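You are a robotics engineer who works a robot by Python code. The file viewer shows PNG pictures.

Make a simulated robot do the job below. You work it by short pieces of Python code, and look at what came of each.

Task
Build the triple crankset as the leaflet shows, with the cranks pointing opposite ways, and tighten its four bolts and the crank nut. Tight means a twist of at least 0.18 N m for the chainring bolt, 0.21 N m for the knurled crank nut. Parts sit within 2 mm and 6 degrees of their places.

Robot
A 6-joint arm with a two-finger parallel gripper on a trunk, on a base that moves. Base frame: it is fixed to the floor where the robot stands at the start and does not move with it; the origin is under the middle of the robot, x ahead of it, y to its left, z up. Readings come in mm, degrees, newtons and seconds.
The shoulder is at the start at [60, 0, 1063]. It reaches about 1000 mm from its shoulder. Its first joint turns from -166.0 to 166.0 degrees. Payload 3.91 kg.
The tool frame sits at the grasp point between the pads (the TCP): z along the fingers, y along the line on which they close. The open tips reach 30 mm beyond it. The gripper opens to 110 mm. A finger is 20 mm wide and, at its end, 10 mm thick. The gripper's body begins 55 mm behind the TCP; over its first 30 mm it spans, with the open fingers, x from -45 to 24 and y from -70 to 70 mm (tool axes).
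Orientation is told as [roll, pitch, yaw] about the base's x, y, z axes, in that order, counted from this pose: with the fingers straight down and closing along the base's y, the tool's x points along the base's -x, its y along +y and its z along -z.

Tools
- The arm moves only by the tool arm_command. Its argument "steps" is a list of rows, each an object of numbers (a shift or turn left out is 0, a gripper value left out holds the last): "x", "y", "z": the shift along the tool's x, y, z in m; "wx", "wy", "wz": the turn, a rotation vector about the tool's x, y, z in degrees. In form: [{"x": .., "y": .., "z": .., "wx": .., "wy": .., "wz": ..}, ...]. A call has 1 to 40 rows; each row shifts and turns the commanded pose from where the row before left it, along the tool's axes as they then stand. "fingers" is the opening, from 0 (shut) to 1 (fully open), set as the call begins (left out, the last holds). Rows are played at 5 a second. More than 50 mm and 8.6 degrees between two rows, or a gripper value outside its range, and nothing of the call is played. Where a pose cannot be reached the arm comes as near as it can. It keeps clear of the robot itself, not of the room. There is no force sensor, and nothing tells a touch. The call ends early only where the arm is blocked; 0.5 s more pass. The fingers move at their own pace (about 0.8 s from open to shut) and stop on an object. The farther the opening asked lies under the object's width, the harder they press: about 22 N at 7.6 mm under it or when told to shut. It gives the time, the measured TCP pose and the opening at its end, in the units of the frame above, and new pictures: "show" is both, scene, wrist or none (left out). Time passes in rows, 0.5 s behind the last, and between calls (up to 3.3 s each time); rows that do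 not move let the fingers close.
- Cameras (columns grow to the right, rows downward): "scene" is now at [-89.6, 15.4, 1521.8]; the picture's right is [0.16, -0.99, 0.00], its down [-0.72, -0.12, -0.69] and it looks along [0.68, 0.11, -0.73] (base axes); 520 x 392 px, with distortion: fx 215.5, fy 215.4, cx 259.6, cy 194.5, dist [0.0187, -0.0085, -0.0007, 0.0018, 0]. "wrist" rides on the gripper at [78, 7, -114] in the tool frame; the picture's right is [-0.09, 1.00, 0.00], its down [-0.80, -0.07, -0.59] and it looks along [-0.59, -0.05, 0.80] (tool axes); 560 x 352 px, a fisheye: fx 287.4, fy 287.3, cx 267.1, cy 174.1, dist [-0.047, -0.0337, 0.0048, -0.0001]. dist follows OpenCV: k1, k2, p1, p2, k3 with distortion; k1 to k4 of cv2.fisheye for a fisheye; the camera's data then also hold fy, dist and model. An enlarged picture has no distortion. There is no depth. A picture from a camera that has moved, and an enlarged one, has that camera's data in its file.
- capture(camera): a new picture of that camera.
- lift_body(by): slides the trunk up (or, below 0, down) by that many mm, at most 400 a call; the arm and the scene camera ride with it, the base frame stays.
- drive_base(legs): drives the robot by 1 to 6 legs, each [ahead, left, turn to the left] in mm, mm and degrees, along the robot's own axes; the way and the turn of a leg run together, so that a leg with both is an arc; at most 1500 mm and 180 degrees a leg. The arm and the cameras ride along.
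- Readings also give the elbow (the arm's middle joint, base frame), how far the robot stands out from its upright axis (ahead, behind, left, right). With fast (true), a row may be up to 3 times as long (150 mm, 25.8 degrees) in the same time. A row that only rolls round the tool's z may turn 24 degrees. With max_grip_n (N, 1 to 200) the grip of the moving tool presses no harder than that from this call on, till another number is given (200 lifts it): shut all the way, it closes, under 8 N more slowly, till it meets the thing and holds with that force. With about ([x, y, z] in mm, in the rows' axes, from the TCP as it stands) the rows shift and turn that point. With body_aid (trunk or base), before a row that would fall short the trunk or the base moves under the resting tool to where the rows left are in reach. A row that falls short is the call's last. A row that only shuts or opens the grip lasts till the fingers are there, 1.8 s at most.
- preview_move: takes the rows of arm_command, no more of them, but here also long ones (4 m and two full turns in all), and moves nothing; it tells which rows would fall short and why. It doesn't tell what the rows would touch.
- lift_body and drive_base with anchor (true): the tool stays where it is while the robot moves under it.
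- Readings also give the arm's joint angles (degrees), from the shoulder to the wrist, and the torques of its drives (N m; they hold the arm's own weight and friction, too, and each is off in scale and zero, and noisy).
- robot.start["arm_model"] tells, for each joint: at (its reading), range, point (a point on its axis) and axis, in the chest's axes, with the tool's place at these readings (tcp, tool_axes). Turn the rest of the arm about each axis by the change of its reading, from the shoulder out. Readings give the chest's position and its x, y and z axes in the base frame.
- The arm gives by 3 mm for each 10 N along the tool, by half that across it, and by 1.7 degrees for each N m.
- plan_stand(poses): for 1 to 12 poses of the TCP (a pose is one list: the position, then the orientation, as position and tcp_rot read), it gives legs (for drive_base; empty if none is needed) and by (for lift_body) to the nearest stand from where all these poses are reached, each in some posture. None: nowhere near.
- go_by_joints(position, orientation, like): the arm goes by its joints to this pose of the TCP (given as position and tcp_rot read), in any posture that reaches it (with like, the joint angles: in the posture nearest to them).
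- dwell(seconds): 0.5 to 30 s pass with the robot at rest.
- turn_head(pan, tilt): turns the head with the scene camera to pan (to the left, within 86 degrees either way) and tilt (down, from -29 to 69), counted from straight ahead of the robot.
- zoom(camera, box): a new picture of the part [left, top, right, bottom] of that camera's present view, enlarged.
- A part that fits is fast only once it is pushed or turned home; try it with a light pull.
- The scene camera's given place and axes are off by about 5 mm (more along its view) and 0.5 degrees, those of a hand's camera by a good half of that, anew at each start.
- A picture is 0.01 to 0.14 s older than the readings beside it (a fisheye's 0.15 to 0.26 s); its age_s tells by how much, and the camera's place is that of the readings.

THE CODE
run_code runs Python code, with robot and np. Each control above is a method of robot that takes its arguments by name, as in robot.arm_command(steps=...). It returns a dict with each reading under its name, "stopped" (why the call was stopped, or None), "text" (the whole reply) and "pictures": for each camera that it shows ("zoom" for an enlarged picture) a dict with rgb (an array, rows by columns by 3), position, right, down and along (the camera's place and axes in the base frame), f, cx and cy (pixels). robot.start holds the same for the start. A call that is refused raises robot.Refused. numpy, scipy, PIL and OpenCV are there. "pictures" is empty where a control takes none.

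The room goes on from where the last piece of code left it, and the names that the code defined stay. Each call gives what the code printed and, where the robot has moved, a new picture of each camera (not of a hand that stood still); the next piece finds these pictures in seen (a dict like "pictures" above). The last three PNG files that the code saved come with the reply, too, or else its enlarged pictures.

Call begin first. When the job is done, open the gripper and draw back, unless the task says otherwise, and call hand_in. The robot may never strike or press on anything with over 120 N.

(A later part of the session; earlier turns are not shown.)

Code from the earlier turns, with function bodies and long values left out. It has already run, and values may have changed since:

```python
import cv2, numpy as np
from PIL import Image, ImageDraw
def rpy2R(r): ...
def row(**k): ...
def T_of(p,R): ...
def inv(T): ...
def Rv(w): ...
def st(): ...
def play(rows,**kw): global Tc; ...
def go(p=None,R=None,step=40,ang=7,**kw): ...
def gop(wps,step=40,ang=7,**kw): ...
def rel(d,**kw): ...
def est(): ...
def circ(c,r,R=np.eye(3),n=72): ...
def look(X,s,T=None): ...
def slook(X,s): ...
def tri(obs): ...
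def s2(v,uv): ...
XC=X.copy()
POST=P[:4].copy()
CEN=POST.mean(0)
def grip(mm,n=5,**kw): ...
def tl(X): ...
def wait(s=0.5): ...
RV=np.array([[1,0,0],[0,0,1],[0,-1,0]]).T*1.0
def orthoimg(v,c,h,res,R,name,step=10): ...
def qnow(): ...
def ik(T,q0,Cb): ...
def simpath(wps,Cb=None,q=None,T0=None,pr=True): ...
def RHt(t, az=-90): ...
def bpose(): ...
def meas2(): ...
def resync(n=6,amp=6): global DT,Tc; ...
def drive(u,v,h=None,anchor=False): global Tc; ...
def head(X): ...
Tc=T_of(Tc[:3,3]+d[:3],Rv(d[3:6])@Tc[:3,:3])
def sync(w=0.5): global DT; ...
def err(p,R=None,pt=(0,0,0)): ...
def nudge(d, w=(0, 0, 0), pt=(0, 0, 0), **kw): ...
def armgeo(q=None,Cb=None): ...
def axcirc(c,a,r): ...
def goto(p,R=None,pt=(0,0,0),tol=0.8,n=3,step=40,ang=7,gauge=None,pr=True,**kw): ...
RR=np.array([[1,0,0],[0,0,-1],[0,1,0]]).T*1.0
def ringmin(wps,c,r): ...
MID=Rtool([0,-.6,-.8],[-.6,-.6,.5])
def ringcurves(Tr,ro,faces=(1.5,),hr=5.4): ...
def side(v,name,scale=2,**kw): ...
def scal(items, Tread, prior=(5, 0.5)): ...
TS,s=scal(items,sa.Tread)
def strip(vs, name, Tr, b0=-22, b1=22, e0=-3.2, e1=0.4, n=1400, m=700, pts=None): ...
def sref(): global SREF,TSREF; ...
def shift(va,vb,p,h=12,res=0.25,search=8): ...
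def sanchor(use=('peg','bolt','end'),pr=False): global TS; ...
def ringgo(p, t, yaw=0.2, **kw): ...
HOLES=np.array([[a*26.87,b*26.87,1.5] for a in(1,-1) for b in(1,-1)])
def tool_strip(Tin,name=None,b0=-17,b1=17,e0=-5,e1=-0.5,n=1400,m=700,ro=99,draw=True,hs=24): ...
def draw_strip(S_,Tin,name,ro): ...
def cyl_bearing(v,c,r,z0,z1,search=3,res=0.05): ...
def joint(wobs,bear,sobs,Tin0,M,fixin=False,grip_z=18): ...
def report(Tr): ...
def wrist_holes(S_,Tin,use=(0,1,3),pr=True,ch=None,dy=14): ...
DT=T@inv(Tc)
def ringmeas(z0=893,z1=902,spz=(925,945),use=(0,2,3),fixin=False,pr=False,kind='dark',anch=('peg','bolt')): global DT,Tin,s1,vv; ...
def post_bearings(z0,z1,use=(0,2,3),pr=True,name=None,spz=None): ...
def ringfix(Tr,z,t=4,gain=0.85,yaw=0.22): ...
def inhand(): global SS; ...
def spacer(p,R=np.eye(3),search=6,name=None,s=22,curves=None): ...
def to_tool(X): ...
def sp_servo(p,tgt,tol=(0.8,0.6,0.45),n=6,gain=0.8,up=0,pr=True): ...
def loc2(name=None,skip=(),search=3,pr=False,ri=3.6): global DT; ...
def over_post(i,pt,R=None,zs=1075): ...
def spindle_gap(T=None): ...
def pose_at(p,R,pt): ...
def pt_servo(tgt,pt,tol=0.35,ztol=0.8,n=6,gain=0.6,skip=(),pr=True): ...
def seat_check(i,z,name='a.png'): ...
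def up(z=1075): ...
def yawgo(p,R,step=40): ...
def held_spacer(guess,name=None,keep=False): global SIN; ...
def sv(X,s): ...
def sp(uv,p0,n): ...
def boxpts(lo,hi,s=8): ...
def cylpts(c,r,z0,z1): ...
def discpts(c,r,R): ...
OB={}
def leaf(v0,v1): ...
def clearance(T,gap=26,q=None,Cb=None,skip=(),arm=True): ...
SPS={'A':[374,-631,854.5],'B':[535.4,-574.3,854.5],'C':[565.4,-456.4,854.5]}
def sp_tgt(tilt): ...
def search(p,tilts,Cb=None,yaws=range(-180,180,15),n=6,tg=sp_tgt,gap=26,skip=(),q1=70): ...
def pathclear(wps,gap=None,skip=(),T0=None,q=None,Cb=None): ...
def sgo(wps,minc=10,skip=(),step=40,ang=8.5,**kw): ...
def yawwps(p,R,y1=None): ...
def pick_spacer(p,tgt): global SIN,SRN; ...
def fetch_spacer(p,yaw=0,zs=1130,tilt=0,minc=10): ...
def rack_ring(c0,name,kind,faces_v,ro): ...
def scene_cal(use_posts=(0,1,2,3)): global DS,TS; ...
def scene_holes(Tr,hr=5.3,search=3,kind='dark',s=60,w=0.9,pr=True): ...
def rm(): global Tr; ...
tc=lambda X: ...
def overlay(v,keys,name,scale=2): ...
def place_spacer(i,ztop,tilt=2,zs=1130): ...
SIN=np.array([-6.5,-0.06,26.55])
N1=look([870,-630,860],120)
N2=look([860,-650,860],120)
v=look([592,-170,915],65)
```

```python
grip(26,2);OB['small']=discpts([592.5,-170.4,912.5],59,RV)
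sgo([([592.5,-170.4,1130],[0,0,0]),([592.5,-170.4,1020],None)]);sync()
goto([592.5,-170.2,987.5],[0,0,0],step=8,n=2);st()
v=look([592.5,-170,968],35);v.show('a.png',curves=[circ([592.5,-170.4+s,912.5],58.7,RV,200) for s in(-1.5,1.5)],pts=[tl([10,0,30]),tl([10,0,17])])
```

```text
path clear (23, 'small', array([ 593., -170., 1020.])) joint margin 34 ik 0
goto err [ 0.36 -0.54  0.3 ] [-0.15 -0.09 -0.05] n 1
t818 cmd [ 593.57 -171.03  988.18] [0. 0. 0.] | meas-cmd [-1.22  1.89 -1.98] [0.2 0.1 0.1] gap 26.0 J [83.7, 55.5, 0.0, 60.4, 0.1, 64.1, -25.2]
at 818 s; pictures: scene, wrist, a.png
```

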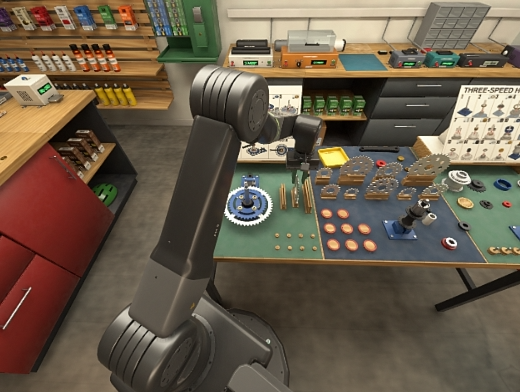

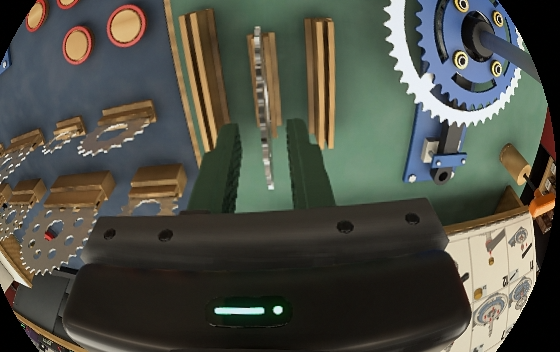

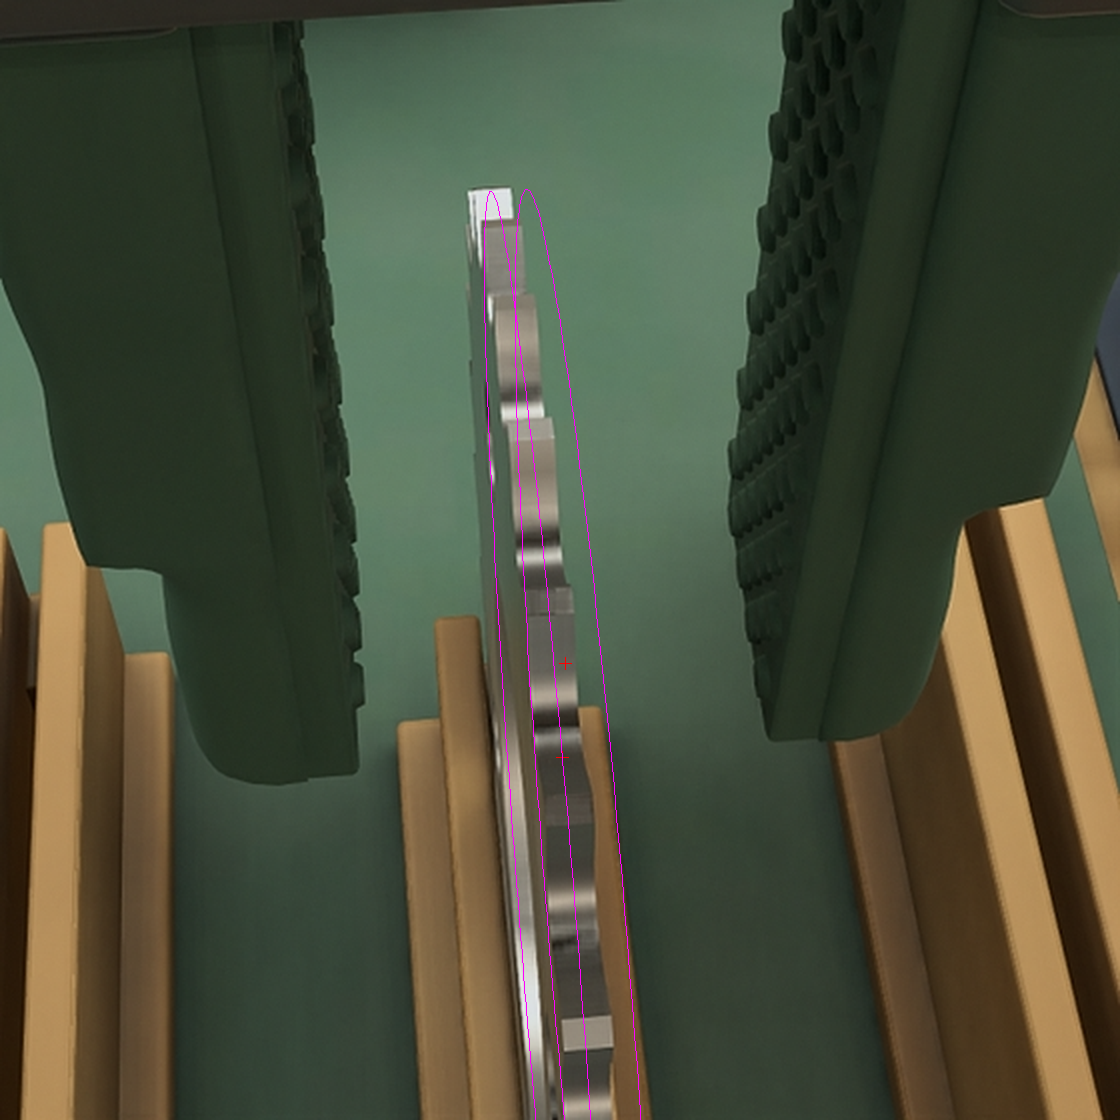

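```python
nudge([0.3,0.9,0]);wait();grip(12,3);grip(0,6);sync();st()
Tin=T_of(to_tool([592.5,-169.2,912.8]),RR);Tin[1,3]=-0.3;print(Tin[:3,3])
rel([0,0,8],step=4);rel([0,0,62],step=10);wait();st()
del OB['small']
wps=[([580,-170,1160],[0,0,0]),([480,-120,1200],None),([470,60,1200],[0,0,40]),([470,140,1200],[0,0,80]),([500,140,1180],MID),([528,100,1075],RHt(7))]
ringmin(wps,Tin[:3,3],59);print(pathclear(wps))
gop(wps,step=25,ang=4);sync(1.0);st()
ringgo([CEN[0],CEN[1],1050],7.5,step=15,tol=1.5);sanchor(('peg','bolt'))
s1=slook(tl(Tin[:3,3]),60);s1.T=TS;s1.show('b.png',curves=ringcurves(est()@Tin,58.7))
SS=tool_strip(Tin,'c.png',ro=58.7,b0=-19,b1=19)
```

```text
t822 cmd [ 593.87 -170.13  988.18] [0. 0. 0.] | meas-cmd [0.01 2.01 0.82] [0.2 0.1 0.1] gap 2.3 J [83.6, 55.5, 0.0, 60.3, 0.1, 64.3, -25.0]
[ 1.01 -0.3  75.6 ]
t826 cmd [ 593.87 -170.13 1058.18] [0. 0. 0.] | meas-cmd [-0.15  1.76  0.12] [0.4 0.3 0.1] gap 2.3 J [83.6, 50.8, 0.0, 57.1, 0.2, 72.2, -25.1]
  min z of ring 938
  min z of ring 1030
  min z of ring 1065
  min z of ring 1065
  min z of ring 1061
  min z of ring 1057
((55, 'spindle', array([ 528.,  100., 1075.])), 22, 0, array([  39.,   53.,   98.,  -69.,   93., -117.]))
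t841 cmd [ 528.  100. 1075.] [ 83.   0. 180.] | meas-cmd [-0.77  1.13  1.2 ] [ 0.1 -0.2  0.1] gap 2.3 J [38.7, 52.8, 0.0, 98.1, -69.4, 93.1, -117.1]
goto err [-0.95  0.51  0.36] [-0.13 -0.06 -0.04] n 1
anchor 7 [ 0.39  0.24  0.17 -0.02 -0.01  0.03] res 1.1
at 843 s; pictures: scene, wrist, b.png, c.png
```

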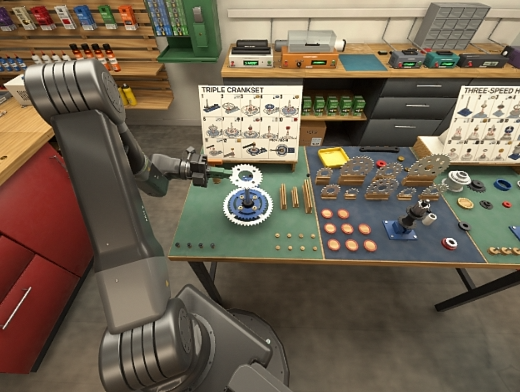

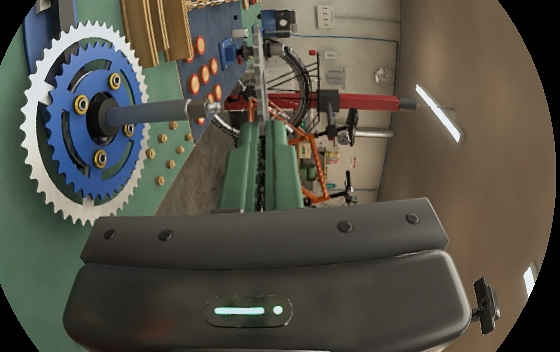

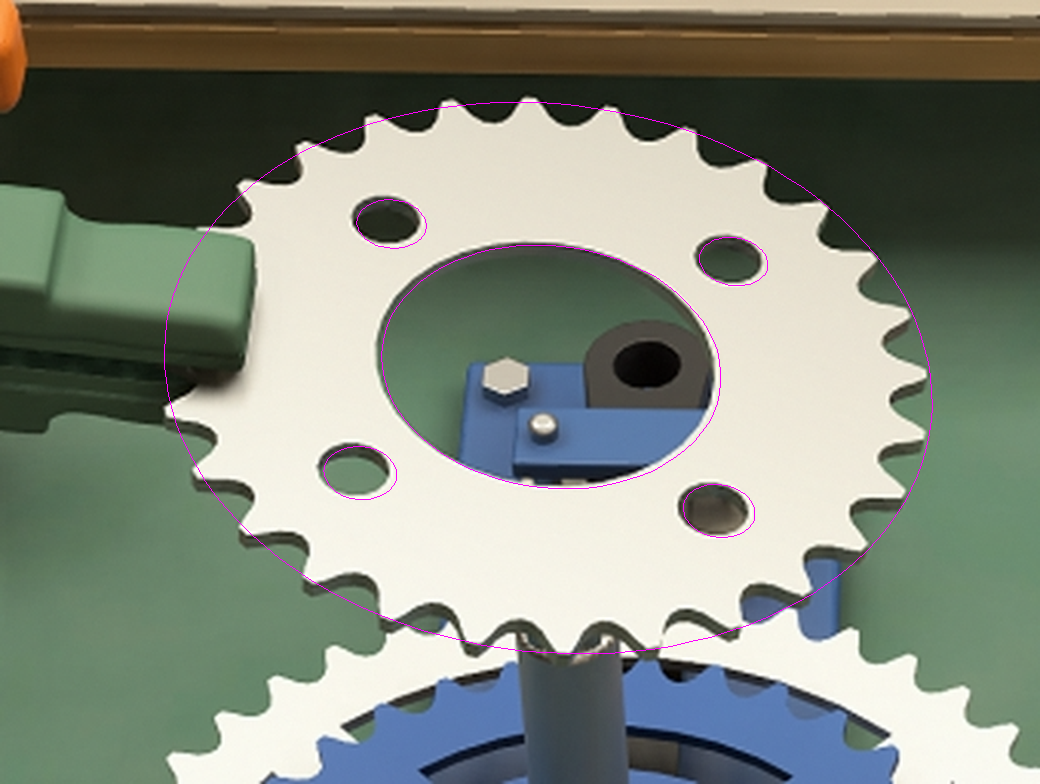

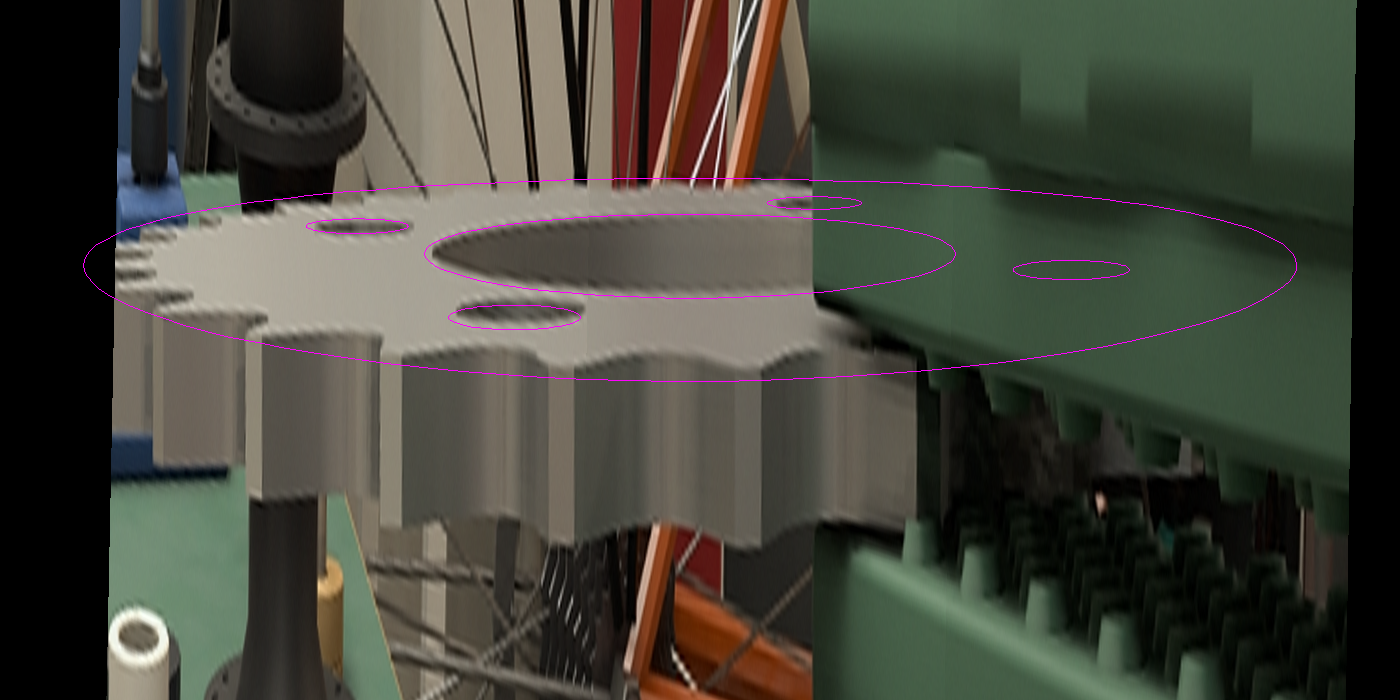

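```python
wobs=wrist_holes(SS,Tin,use=(0,1))
ringgo([CEN[0],CEN[1],945],7.5,step=15,tol=1.5);st()
def ringmeas2(spz,fixin=True,anch=None,spacers=(2,3,0),pr=False):
    global DT,Tin,s1,vv
    sync(0.6)
    if anch: sanchor(anch)
    bear=[];vv=look([CEN[0],CEN[1],908],48)
    v2=look([CEN[0],CEN[1],np.mean(spz)],30);d,b=cyl_bearing(v2,CEN,8.5,*spz);bear.append((CEN,d))
    if pr: print('  spindle',np.round(b,2))
    d,b=cyl_bearing(vv,CEN,18,902.5,905.5,search=2)
    if pr: print('  hub',np.round(b,2))
    s1,sobs=scene_holes(est()@Tin,pr=pr)
    T,Ti=joint(wobs,bear,sobs,Tin,est(),fixin,grip_z=23);DT=T@inv(Tc);Tin=Ti;vv.T=T@XC
    Tr=T@Tin;print(' ring centre',Tr[:3,3]-np.r_[CEN[:2],0],'normal',np.degrees(Tr[:2,2]),'ns',len(sobs));report(Tr);return Tr
Tr=ringmeas2((912,930),fixin=False,anch=('peg','bolt'),pr=True)
vv.show('a.png',2,curves=[circ(p,4.55) for p in POST]);Image.open('a.png').rotate(-90).save('a.png')
ringfix(Tr,920,t=7.5,gain=0.6);Tr=ringmeas2((935,955),fixin=False)
ringfix(Tr,915.5,t=7.5,gain=0.45);Tr=ringmeas2((932,952));side(vv,'b.png',curves=[circ(p,4.55) for p in POST]);st()
print('finger',tl([0,-16.5,10]),tl([0,-11.5,30]))
```

```text
whole 0 519 310 off 4.4 -7.5 score 60.7
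  whole 1 363 227 off 5.7 0.8 score 54.5
goto err [ 1.   -0.23  0.03] [-0.1  -0.09 -0.04] n 2
t847 cmd [525.32  98.27 954.32] [  82.5    0.  -179.8] | meas-cmd [-0.    1.98  0.78] [ 0.1  0.  -0. ] gap 2.3 J [38.7, 67.3, 0.0, 95.2, -69.0, 88.5, -106.4]
anchor 7 [ 0.53  0.22 -0.46  0.   -0.02  0.01] res 0.2
  spindle [9.85 0.04 0.  ]
  hub [ 5.85 -0.04  0.05]
  hole [26.87 26.87] [-0.35  0.23  0.03] [5.25] {'rms': 0.041, 'n': 80} True
  hole [ 26.87 -26.87] [-0.79  0.26  0.04] [5.25] {'rms': 0.049, 'n': 89} True
  hole [-26.87  26.87] [-0.48  0.31  0.04] [5.25] {'rms': 0.04, 'n': 90} True
  hole [-26.87 -26.87] [-0.83  0.37  0.05] [5.26] {'rms': 0.045, 'n': 89} True
joint dx [ 0.03  0.1  -0.22  0.03 -0.01  0.04] in [ 0.55 -0.31 75.39] [ 0.22 -0.21  0.13] maxres 0.5
 ring centre [ -1.38   0.55 944.73] normal [-0.01 -7.82] ns 4
  post 2 hole-post [-1.32 -0.  ] top z 949.9
  post 3 hole-post [-1.48  0.53] top z 942.6
  post 0 hole-post [-1.28  0.16] top z 949.9
  post 1 hole-post [-1.43  0.68] top z 942.5
joint dx [-0.07  0.02 -0.73  0.03  0.01  0.04] in [ 0.39 -0.37 75.92] [ 0.2  -0.17  0.22] maxres 1.2
 ring centre [ -1.12  -1.3  919.99] normal [-0.1  -7.86] ns 4
  post 2 hole-post [-1.07 -1.85] top z 925.2
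  post 3 hole-post [-1.22 -1.32] top z 917.8
  post 0 hole-post [-1.03 -1.68] top z 925.1
  post 1 hole-post [-1.18 -1.16] top z 917.7
joint dx [ 0.37  1.   -0.6   0.05 -0.02  0.03] in [ 0.39 -0.37 75.92] [ 0.2  -0.17  0.22] maxres 1.7
 ring centre [ -0.47  -0.58 916.26] normal [ 0.05 -7.41] ns 4
  post 2 hole-post [-0.43 -1.07] top z 921.2
  post 3 hole-post [-0.55 -0.59] top z 914.3
  post 0 hole-post [-0.38 -0.94] top z 921.2
  post 1 hole-post [-0.5  -0.48] top z 914.3
t852 cmd [526.41  98.59 924.59] [  82.88   -0.   -179.62] | meas-cmd [-0.35  0.44  3.21] [ 0.08  0.2  -0.08] gap 2.3 J [38.9, 71.3, 0.0, 93.5, -69.3, 88.1, -104.4]
finger [526.45  92.31 908.56] [526.57  71.84 911.  ]
at 852 s; pictures: scene, wrist, a.png, b.png
```

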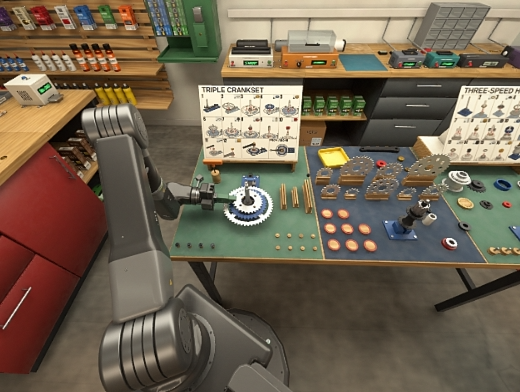

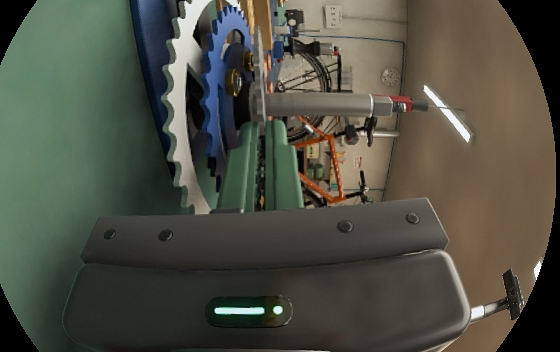

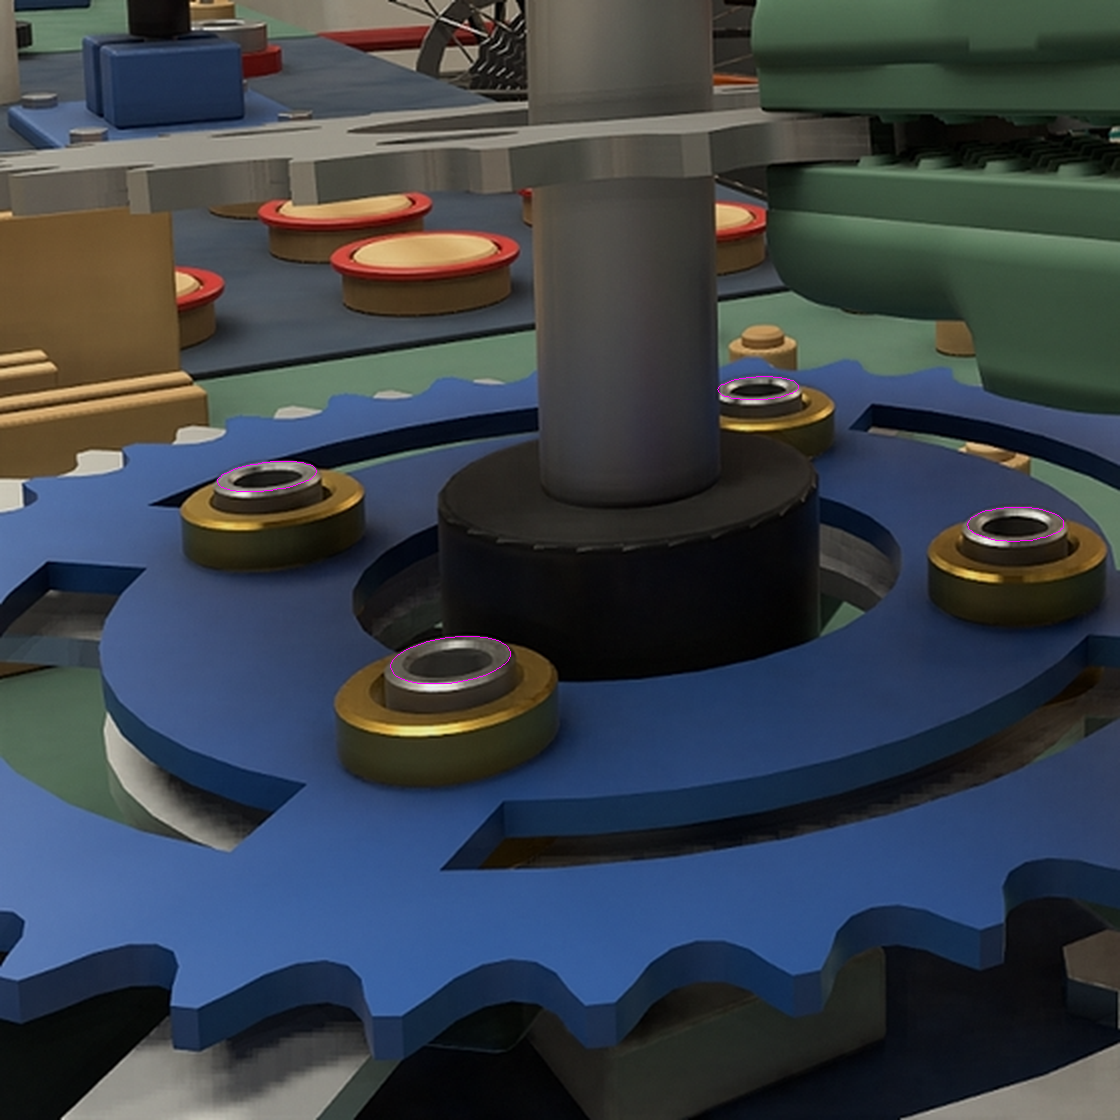

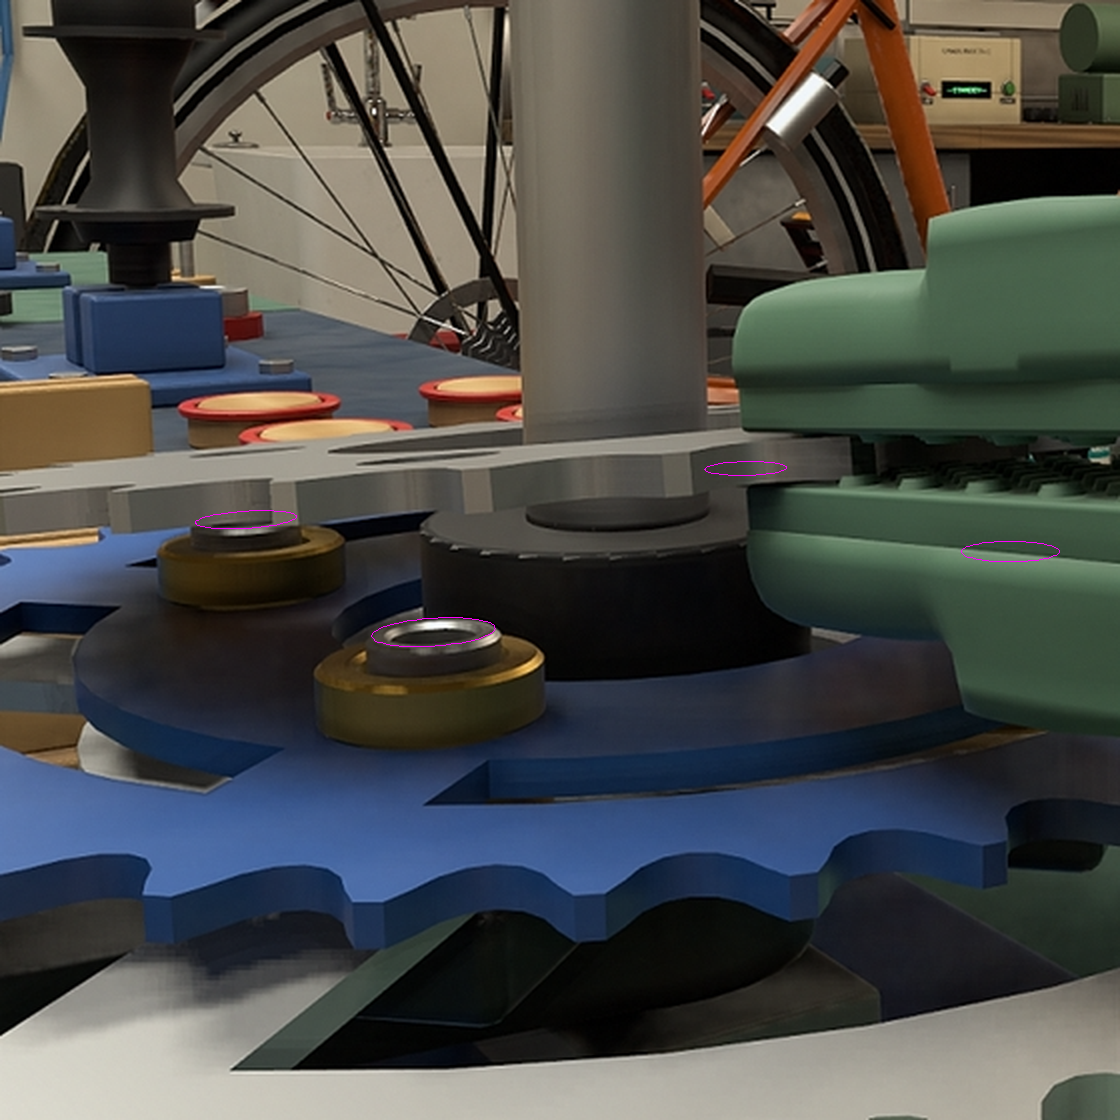

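```python
def farerr(Tr):
    Hb=(HOLES-[0,0,3])@Tr[:3,:3].T+Tr[:3,3];e=[]
    for i in (1,3):
        h=Hb[np.linalg.norm(Hb[:,:2]-POST[i,:2],axis=1).argmin()];e.append(np.r_[POST[i,:2]-h[:2],h[2]])
    print('  far holes (post-hole, bottom z)',e);return np.mean(e,0)
def rm2():
    global Tr
    Tr=ringmeas2((928,948));S_=tool_strip(Tin,b0=-19,b1=19);wrist_holes(S_,Tin,use=(0,1),dy=30);return farerr(Tr)
e=farerr(Tr)
for i in range(5):
    nudge([e[0]*0.5,e[1]*0.5,(909.2-e[2])*0.8]);e=rm2()
    if np.hypot(e[0],e[1])<0.35: break
st()
```

```text
far holes (post-hole, bottom z) [array([  0.51,   0.09, 911.32]), array([  0.56,   0.2 , 911.28])]
joint dx [-0.    0.92 -0.19  0.04  0.03 -0.01] in [ 0.39 -0.37 75.92] [ 0.2  -0.18  0.22] maxres 1.5
 ring centre [ -0.2   -0.4  914.45] normal [ 0.04 -7.41] ns 4
  post 2 hole-post [-0.16 -0.9 ] top z 919.4
  post 3 hole-post [-0.29 -0.42] top z 912.4
  post 0 hole-post [-0.11 -0.77] top z 919.4
  post 1 hole-post [-0.24 -0.3 ] top z 912.5
  whole 0 522 310 off 1.4 0.2 score 53.6
  whole 1 364 228 off -0.1 0.1 score 46.8
  far holes (post-hole, bottom z) [array([  0.24,  -0.09, 909.5 ]), array([  0.29,   0.03, 909.47])]
t853 cmd [526.67  98.66 922.92] [  82.88   -0.   -179.62] | meas-cmd [-1.03  0.65  1.78] [ 0.08  0.2  -0.08] gap 2.3 J [38.8, 71.5, 0.0, 93.4, -69.3, 88.0, -104.3]
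at 853 s; pictures: scene, wrist, 1803_zoom.png, 1804_zoom.png, 1805_zoom.png
```

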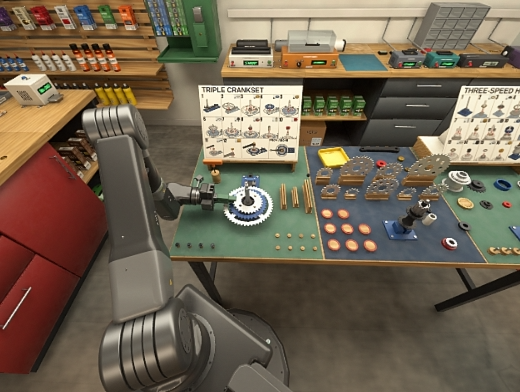

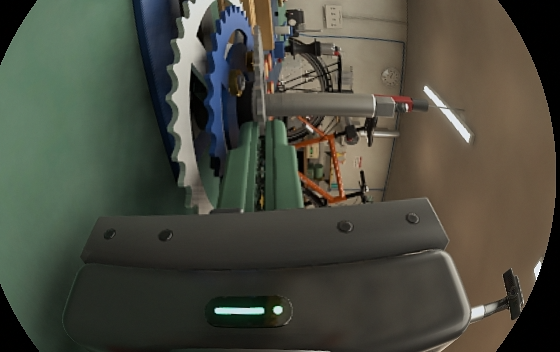

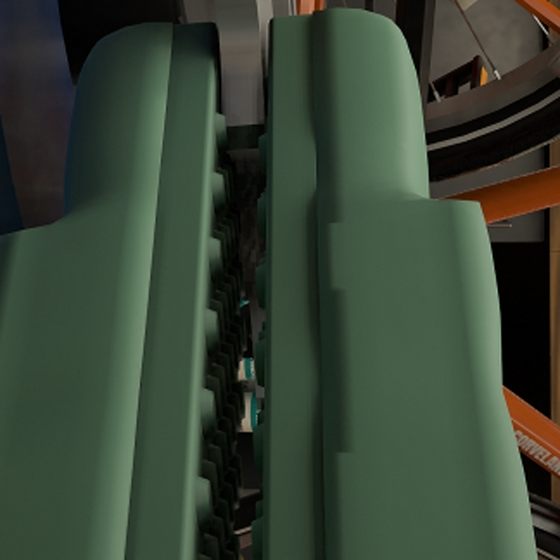

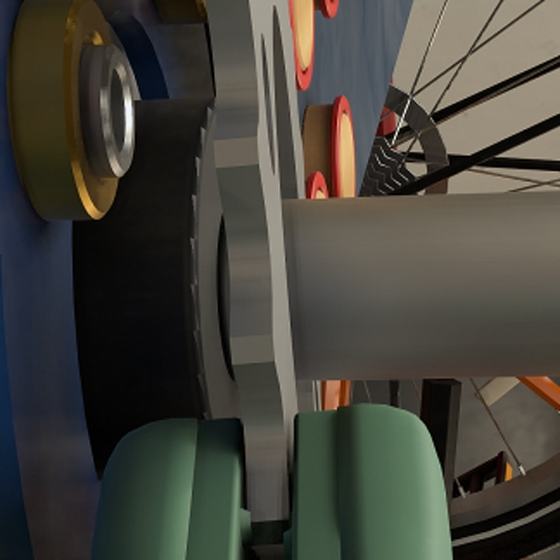

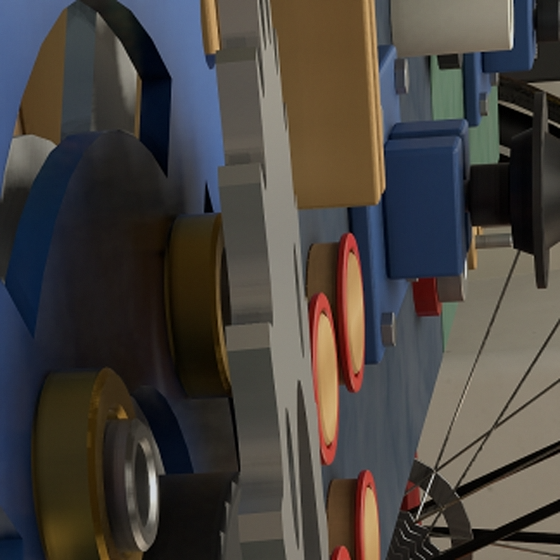

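```python
nudge([0.1,0,-2.7],step=1.4);e=rm2();st();print('finger',tl([0,-16.5,10]),tl([0,-11.5,30]))
s1.show('b.png');side(vv,'a.png')
```

```text
joint dx [-0.02  0.11  0.98 -0.04 -0.04  0.07] in [ 0.39 -0.37 75.92] [ 0.19 -0.18  0.22] maxres 1.6
 ring centre [  0.26   0.18 911.75] normal [ 0.01 -7.24] ns 4
  post 2 hole-post [ 0.35 -0.35] top z 916.6
  post 3 hole-post [0.13 0.11] top z 909.8
  post 0 hole-post [ 0.4  -0.12] top z 916.6
  post 1 hole-post [0.18 0.33] top z 909.8
  whole 0 520 307 off -0.6 -2.8 score 59.3
  whole 1 364 221 off -0.1 -6.8 score 51.2
  far holes (post-hole, bottom z) [array([ -0.18,  -0.71, 906.87]), array([ -0.13,  -0.49, 906.86])]
t854 cmd [526.77  98.66 920.22] [  82.88   -0.   -179.62] | meas-cmd [ 0.56  1.56 -0.22] [-0.02  0.2  -0.28] gap 2.3 J [38.8, 72.0, 0.0, 93.0, -69.2, 88.1, -104.3]
finger [527.31  93.04 903.85] [527.39  72.58 906.35]
at 854 s; pictures: scene, wrist, b.png, a.png
```

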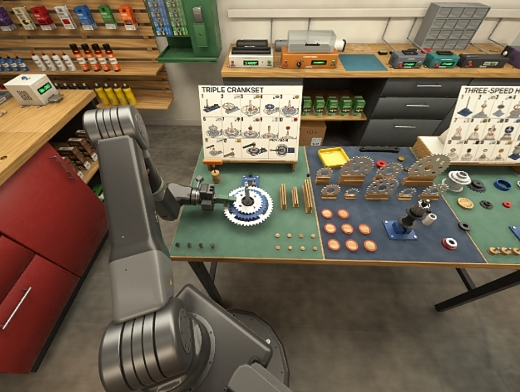

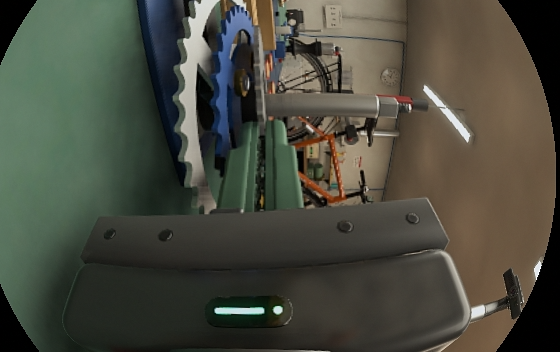

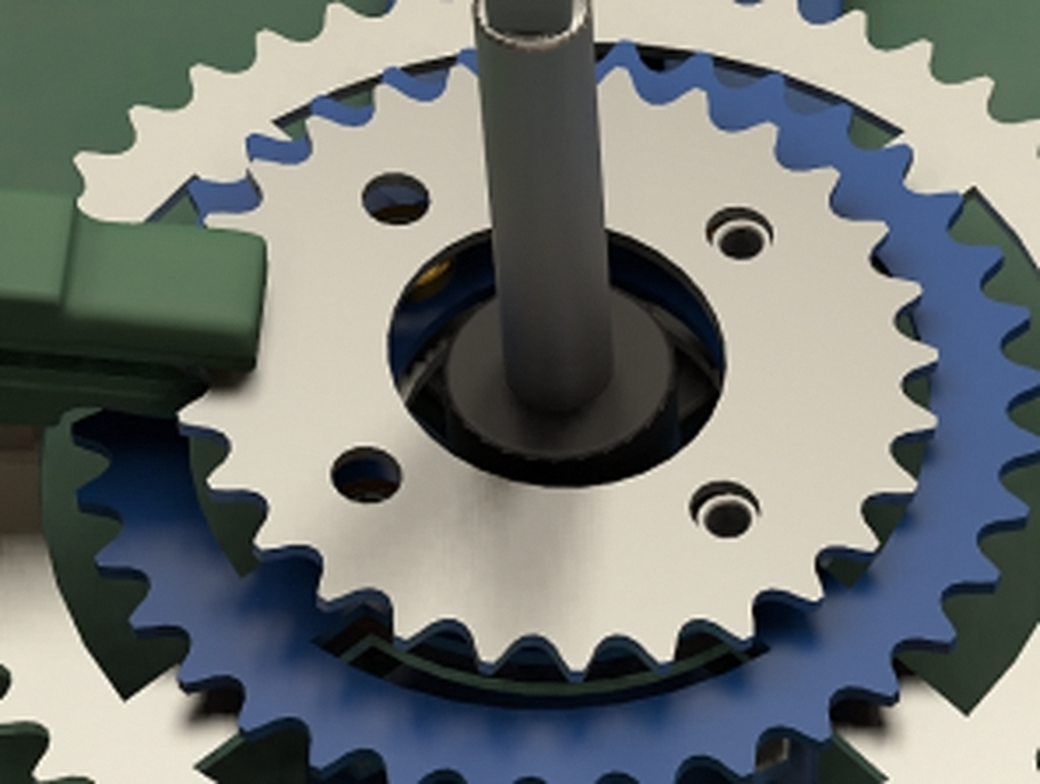

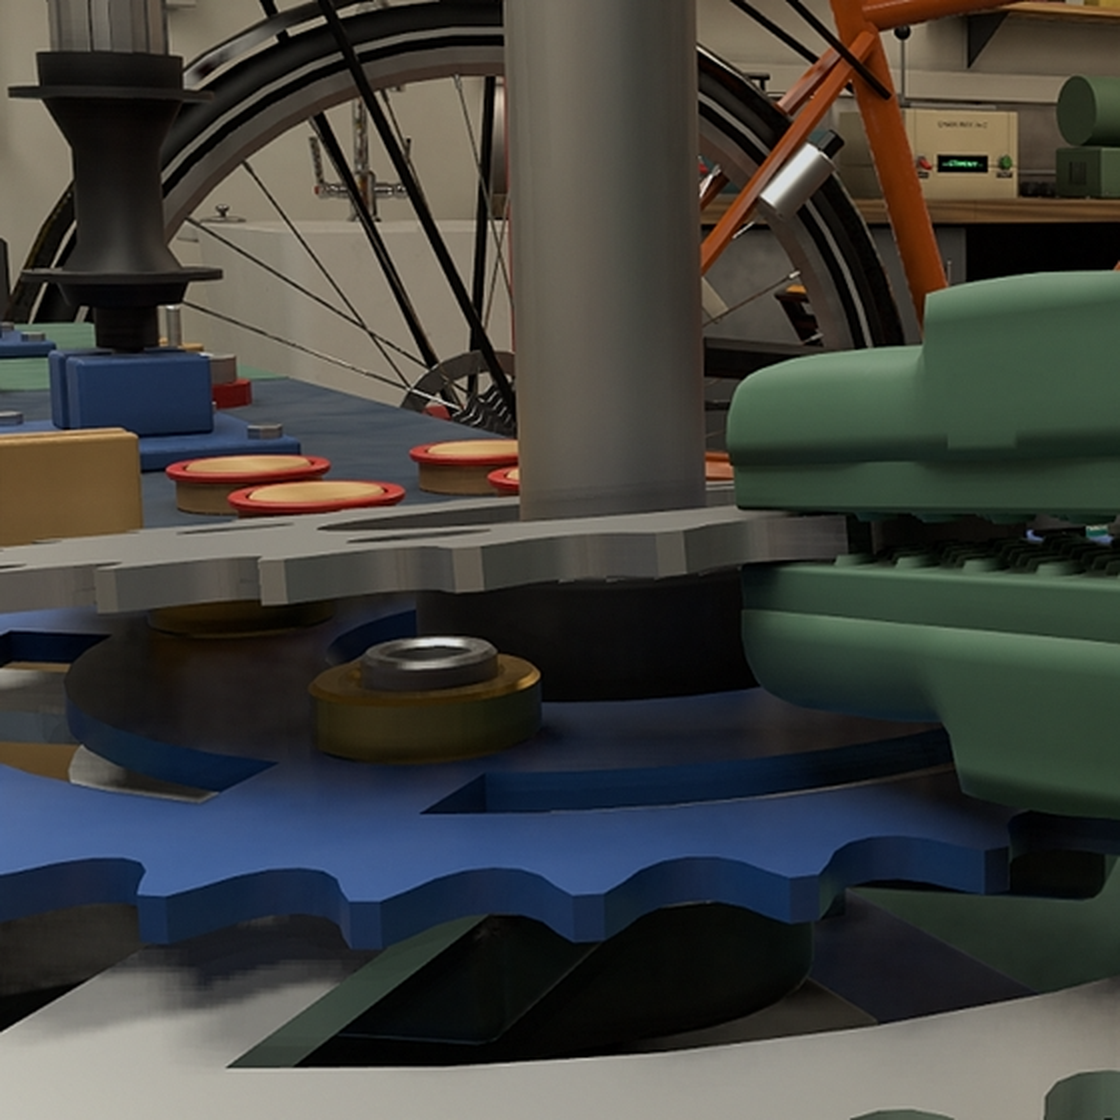

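```python
import inspect
st()
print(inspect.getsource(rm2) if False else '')
rm2()
```

```text
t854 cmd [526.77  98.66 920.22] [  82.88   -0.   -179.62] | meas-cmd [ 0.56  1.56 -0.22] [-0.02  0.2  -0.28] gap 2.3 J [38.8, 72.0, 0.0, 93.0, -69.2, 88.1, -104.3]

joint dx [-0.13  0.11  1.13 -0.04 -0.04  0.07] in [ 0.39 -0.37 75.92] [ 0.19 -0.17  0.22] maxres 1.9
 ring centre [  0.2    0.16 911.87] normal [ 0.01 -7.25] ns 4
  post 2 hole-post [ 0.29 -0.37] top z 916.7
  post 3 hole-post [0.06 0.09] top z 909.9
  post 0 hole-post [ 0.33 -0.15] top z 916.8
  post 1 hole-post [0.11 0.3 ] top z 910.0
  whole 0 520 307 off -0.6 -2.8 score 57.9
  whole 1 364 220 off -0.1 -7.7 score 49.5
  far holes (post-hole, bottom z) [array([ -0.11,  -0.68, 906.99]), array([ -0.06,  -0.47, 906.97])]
at 855 s; pictures: scene, wrist, 1824_zoom.png, 1825_zoom.png, 1826_zoom.png
```

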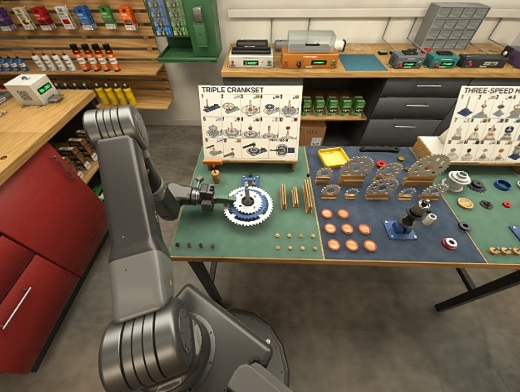

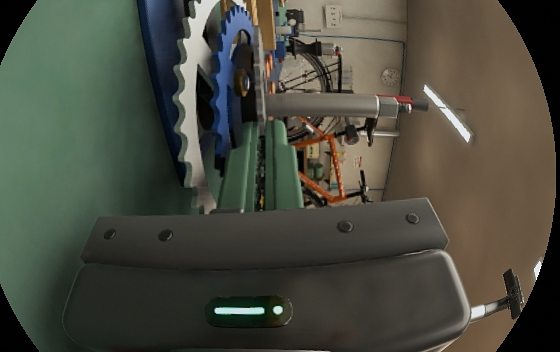

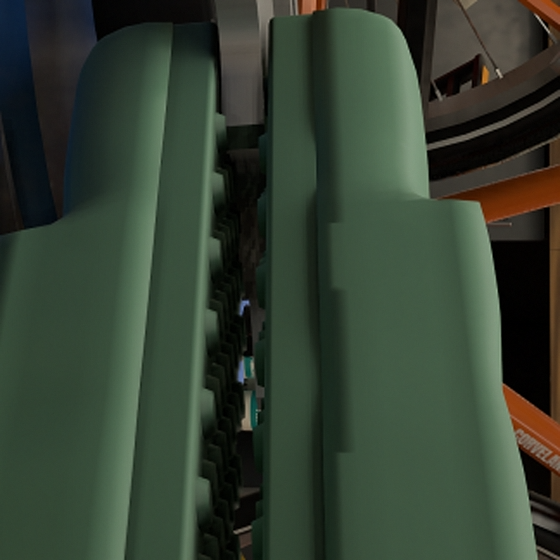

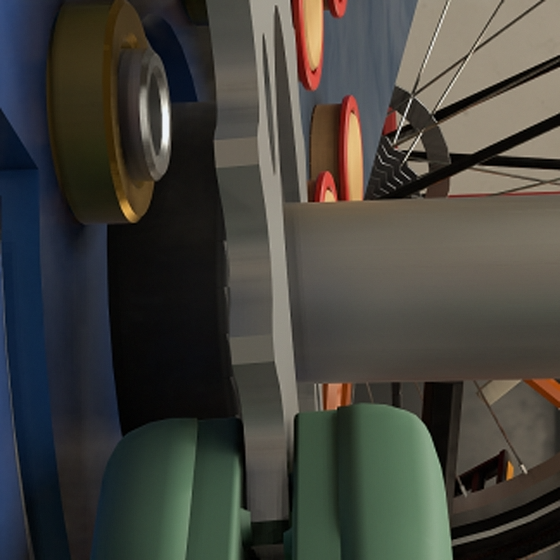

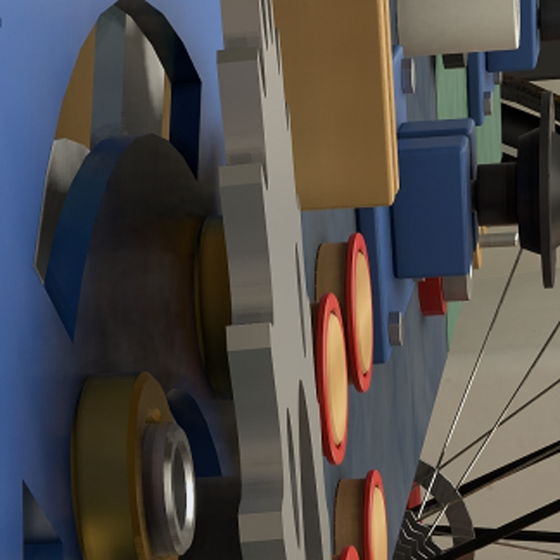

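```python
nudge([0,-0.4,-0.3]); wait(0.6)
rm2()
grip(6.5,6); wait(0.6)
st()
s1=slook([CEN[0],CEN[1],907],60); s1.T=TS
s1.show('a.png',scale=2,curves=ringcurves(T_of([CEN[0],CEN[1],907.2],Rv([0,0,0.22])),58.7,hr=5.3))
```

```text
joint dx [-0.1   0.1   1.05 -0.03 -0.03  0.04] in [ 0.39 -0.37 75.92] [ 0.19 -0.17  0.22] maxres 1.8
 ring centre [  0.27   0.14 911.79] normal [ 0.02 -7.26] ns 4
  post 2 hole-post [ 0.35 -0.37] top z 916.7
  post 3 hole-post [0.15 0.09] top z 909.9
  post 0 hole-post [ 0.39 -0.17] top z 916.7
  post 1 hole-post [0.2  0.28] top z 909.9
  whole 0 520 307 off -0.6 -2.7 score 59.7
  whole 1 364 220 off -0.0 -7.7 score 51.8
  far holes (post-hole, bottom z) [array([ -0.2 ,  -0.66, 906.91]), array([ -0.15,  -0.47, 906.89])]
t859 cmd [526.77  98.26 919.92] [  82.88   -0.   -179.62] | meas-cmd [0.54 2.82 2.58] [-0.02  0.3  -0.18] gap 6.9 J [38.8, 72.0, 0.0, 92.9, -69.2, 88.1, -104.4]
at 859 s; pictures: scene, wrist, a.png
```

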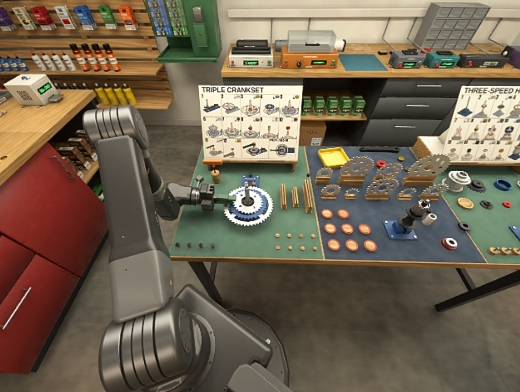

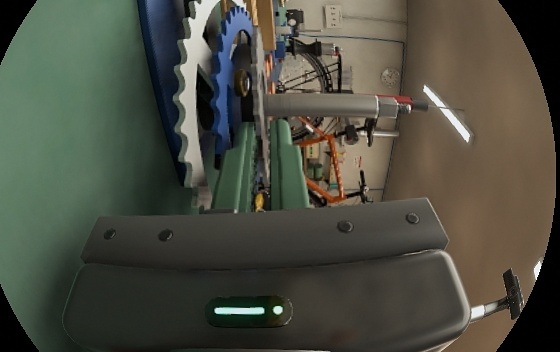

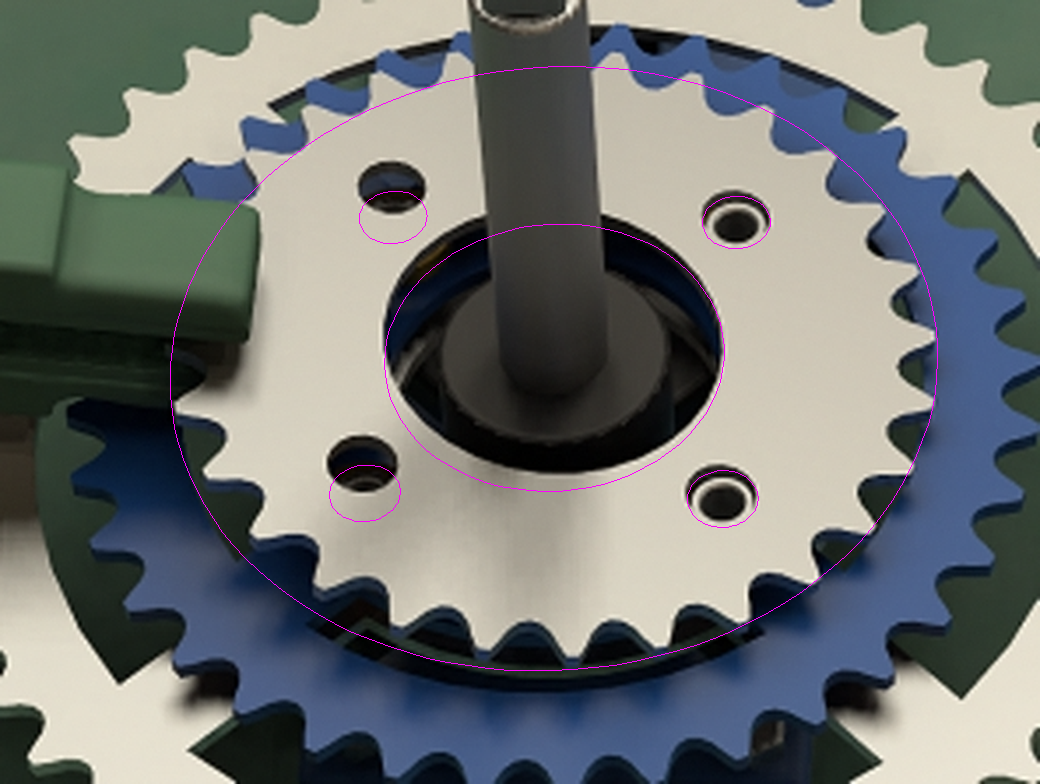

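```python
wait(0.5); st()
play([row(z=-0.003)]*10); wait(0.8)
st()
s1=slook([CEN[0],CEN[1],907],60); s1.T=TS
s1.show('a.png',scale=2,curves=ringcurves(T_of([CEN[0],CEN[1],907.2],Rv([0,0,0.22])),58.7,hr=5.3))
v=look([CEN[0],CEN[1]+27,908],45); side(v,'b.png')
```

```text
t859 cmd [526.77  98.26 919.92] [  82.88   -0.   -179.62] | meas-cmd [0.54 2.82 2.58] [-0.02  0.3  -0.18] gap 6.9 J [38.8, 72.0, 0.0, 92.9, -69.2, 88.1, -104.4]
t862 cmd [526.57 128.03 923.63] [  82.88   -0.   -179.62] | meas-cmd [1.01 1.42 0.27] [-0.02  0.3  -0.18] gap 6.8 J [35.3, 71.9, 0.0, 91.2, -65.8, 89.7, -105.6]
at 862 s; pictures: scene, wrist, a.png, b.png
```

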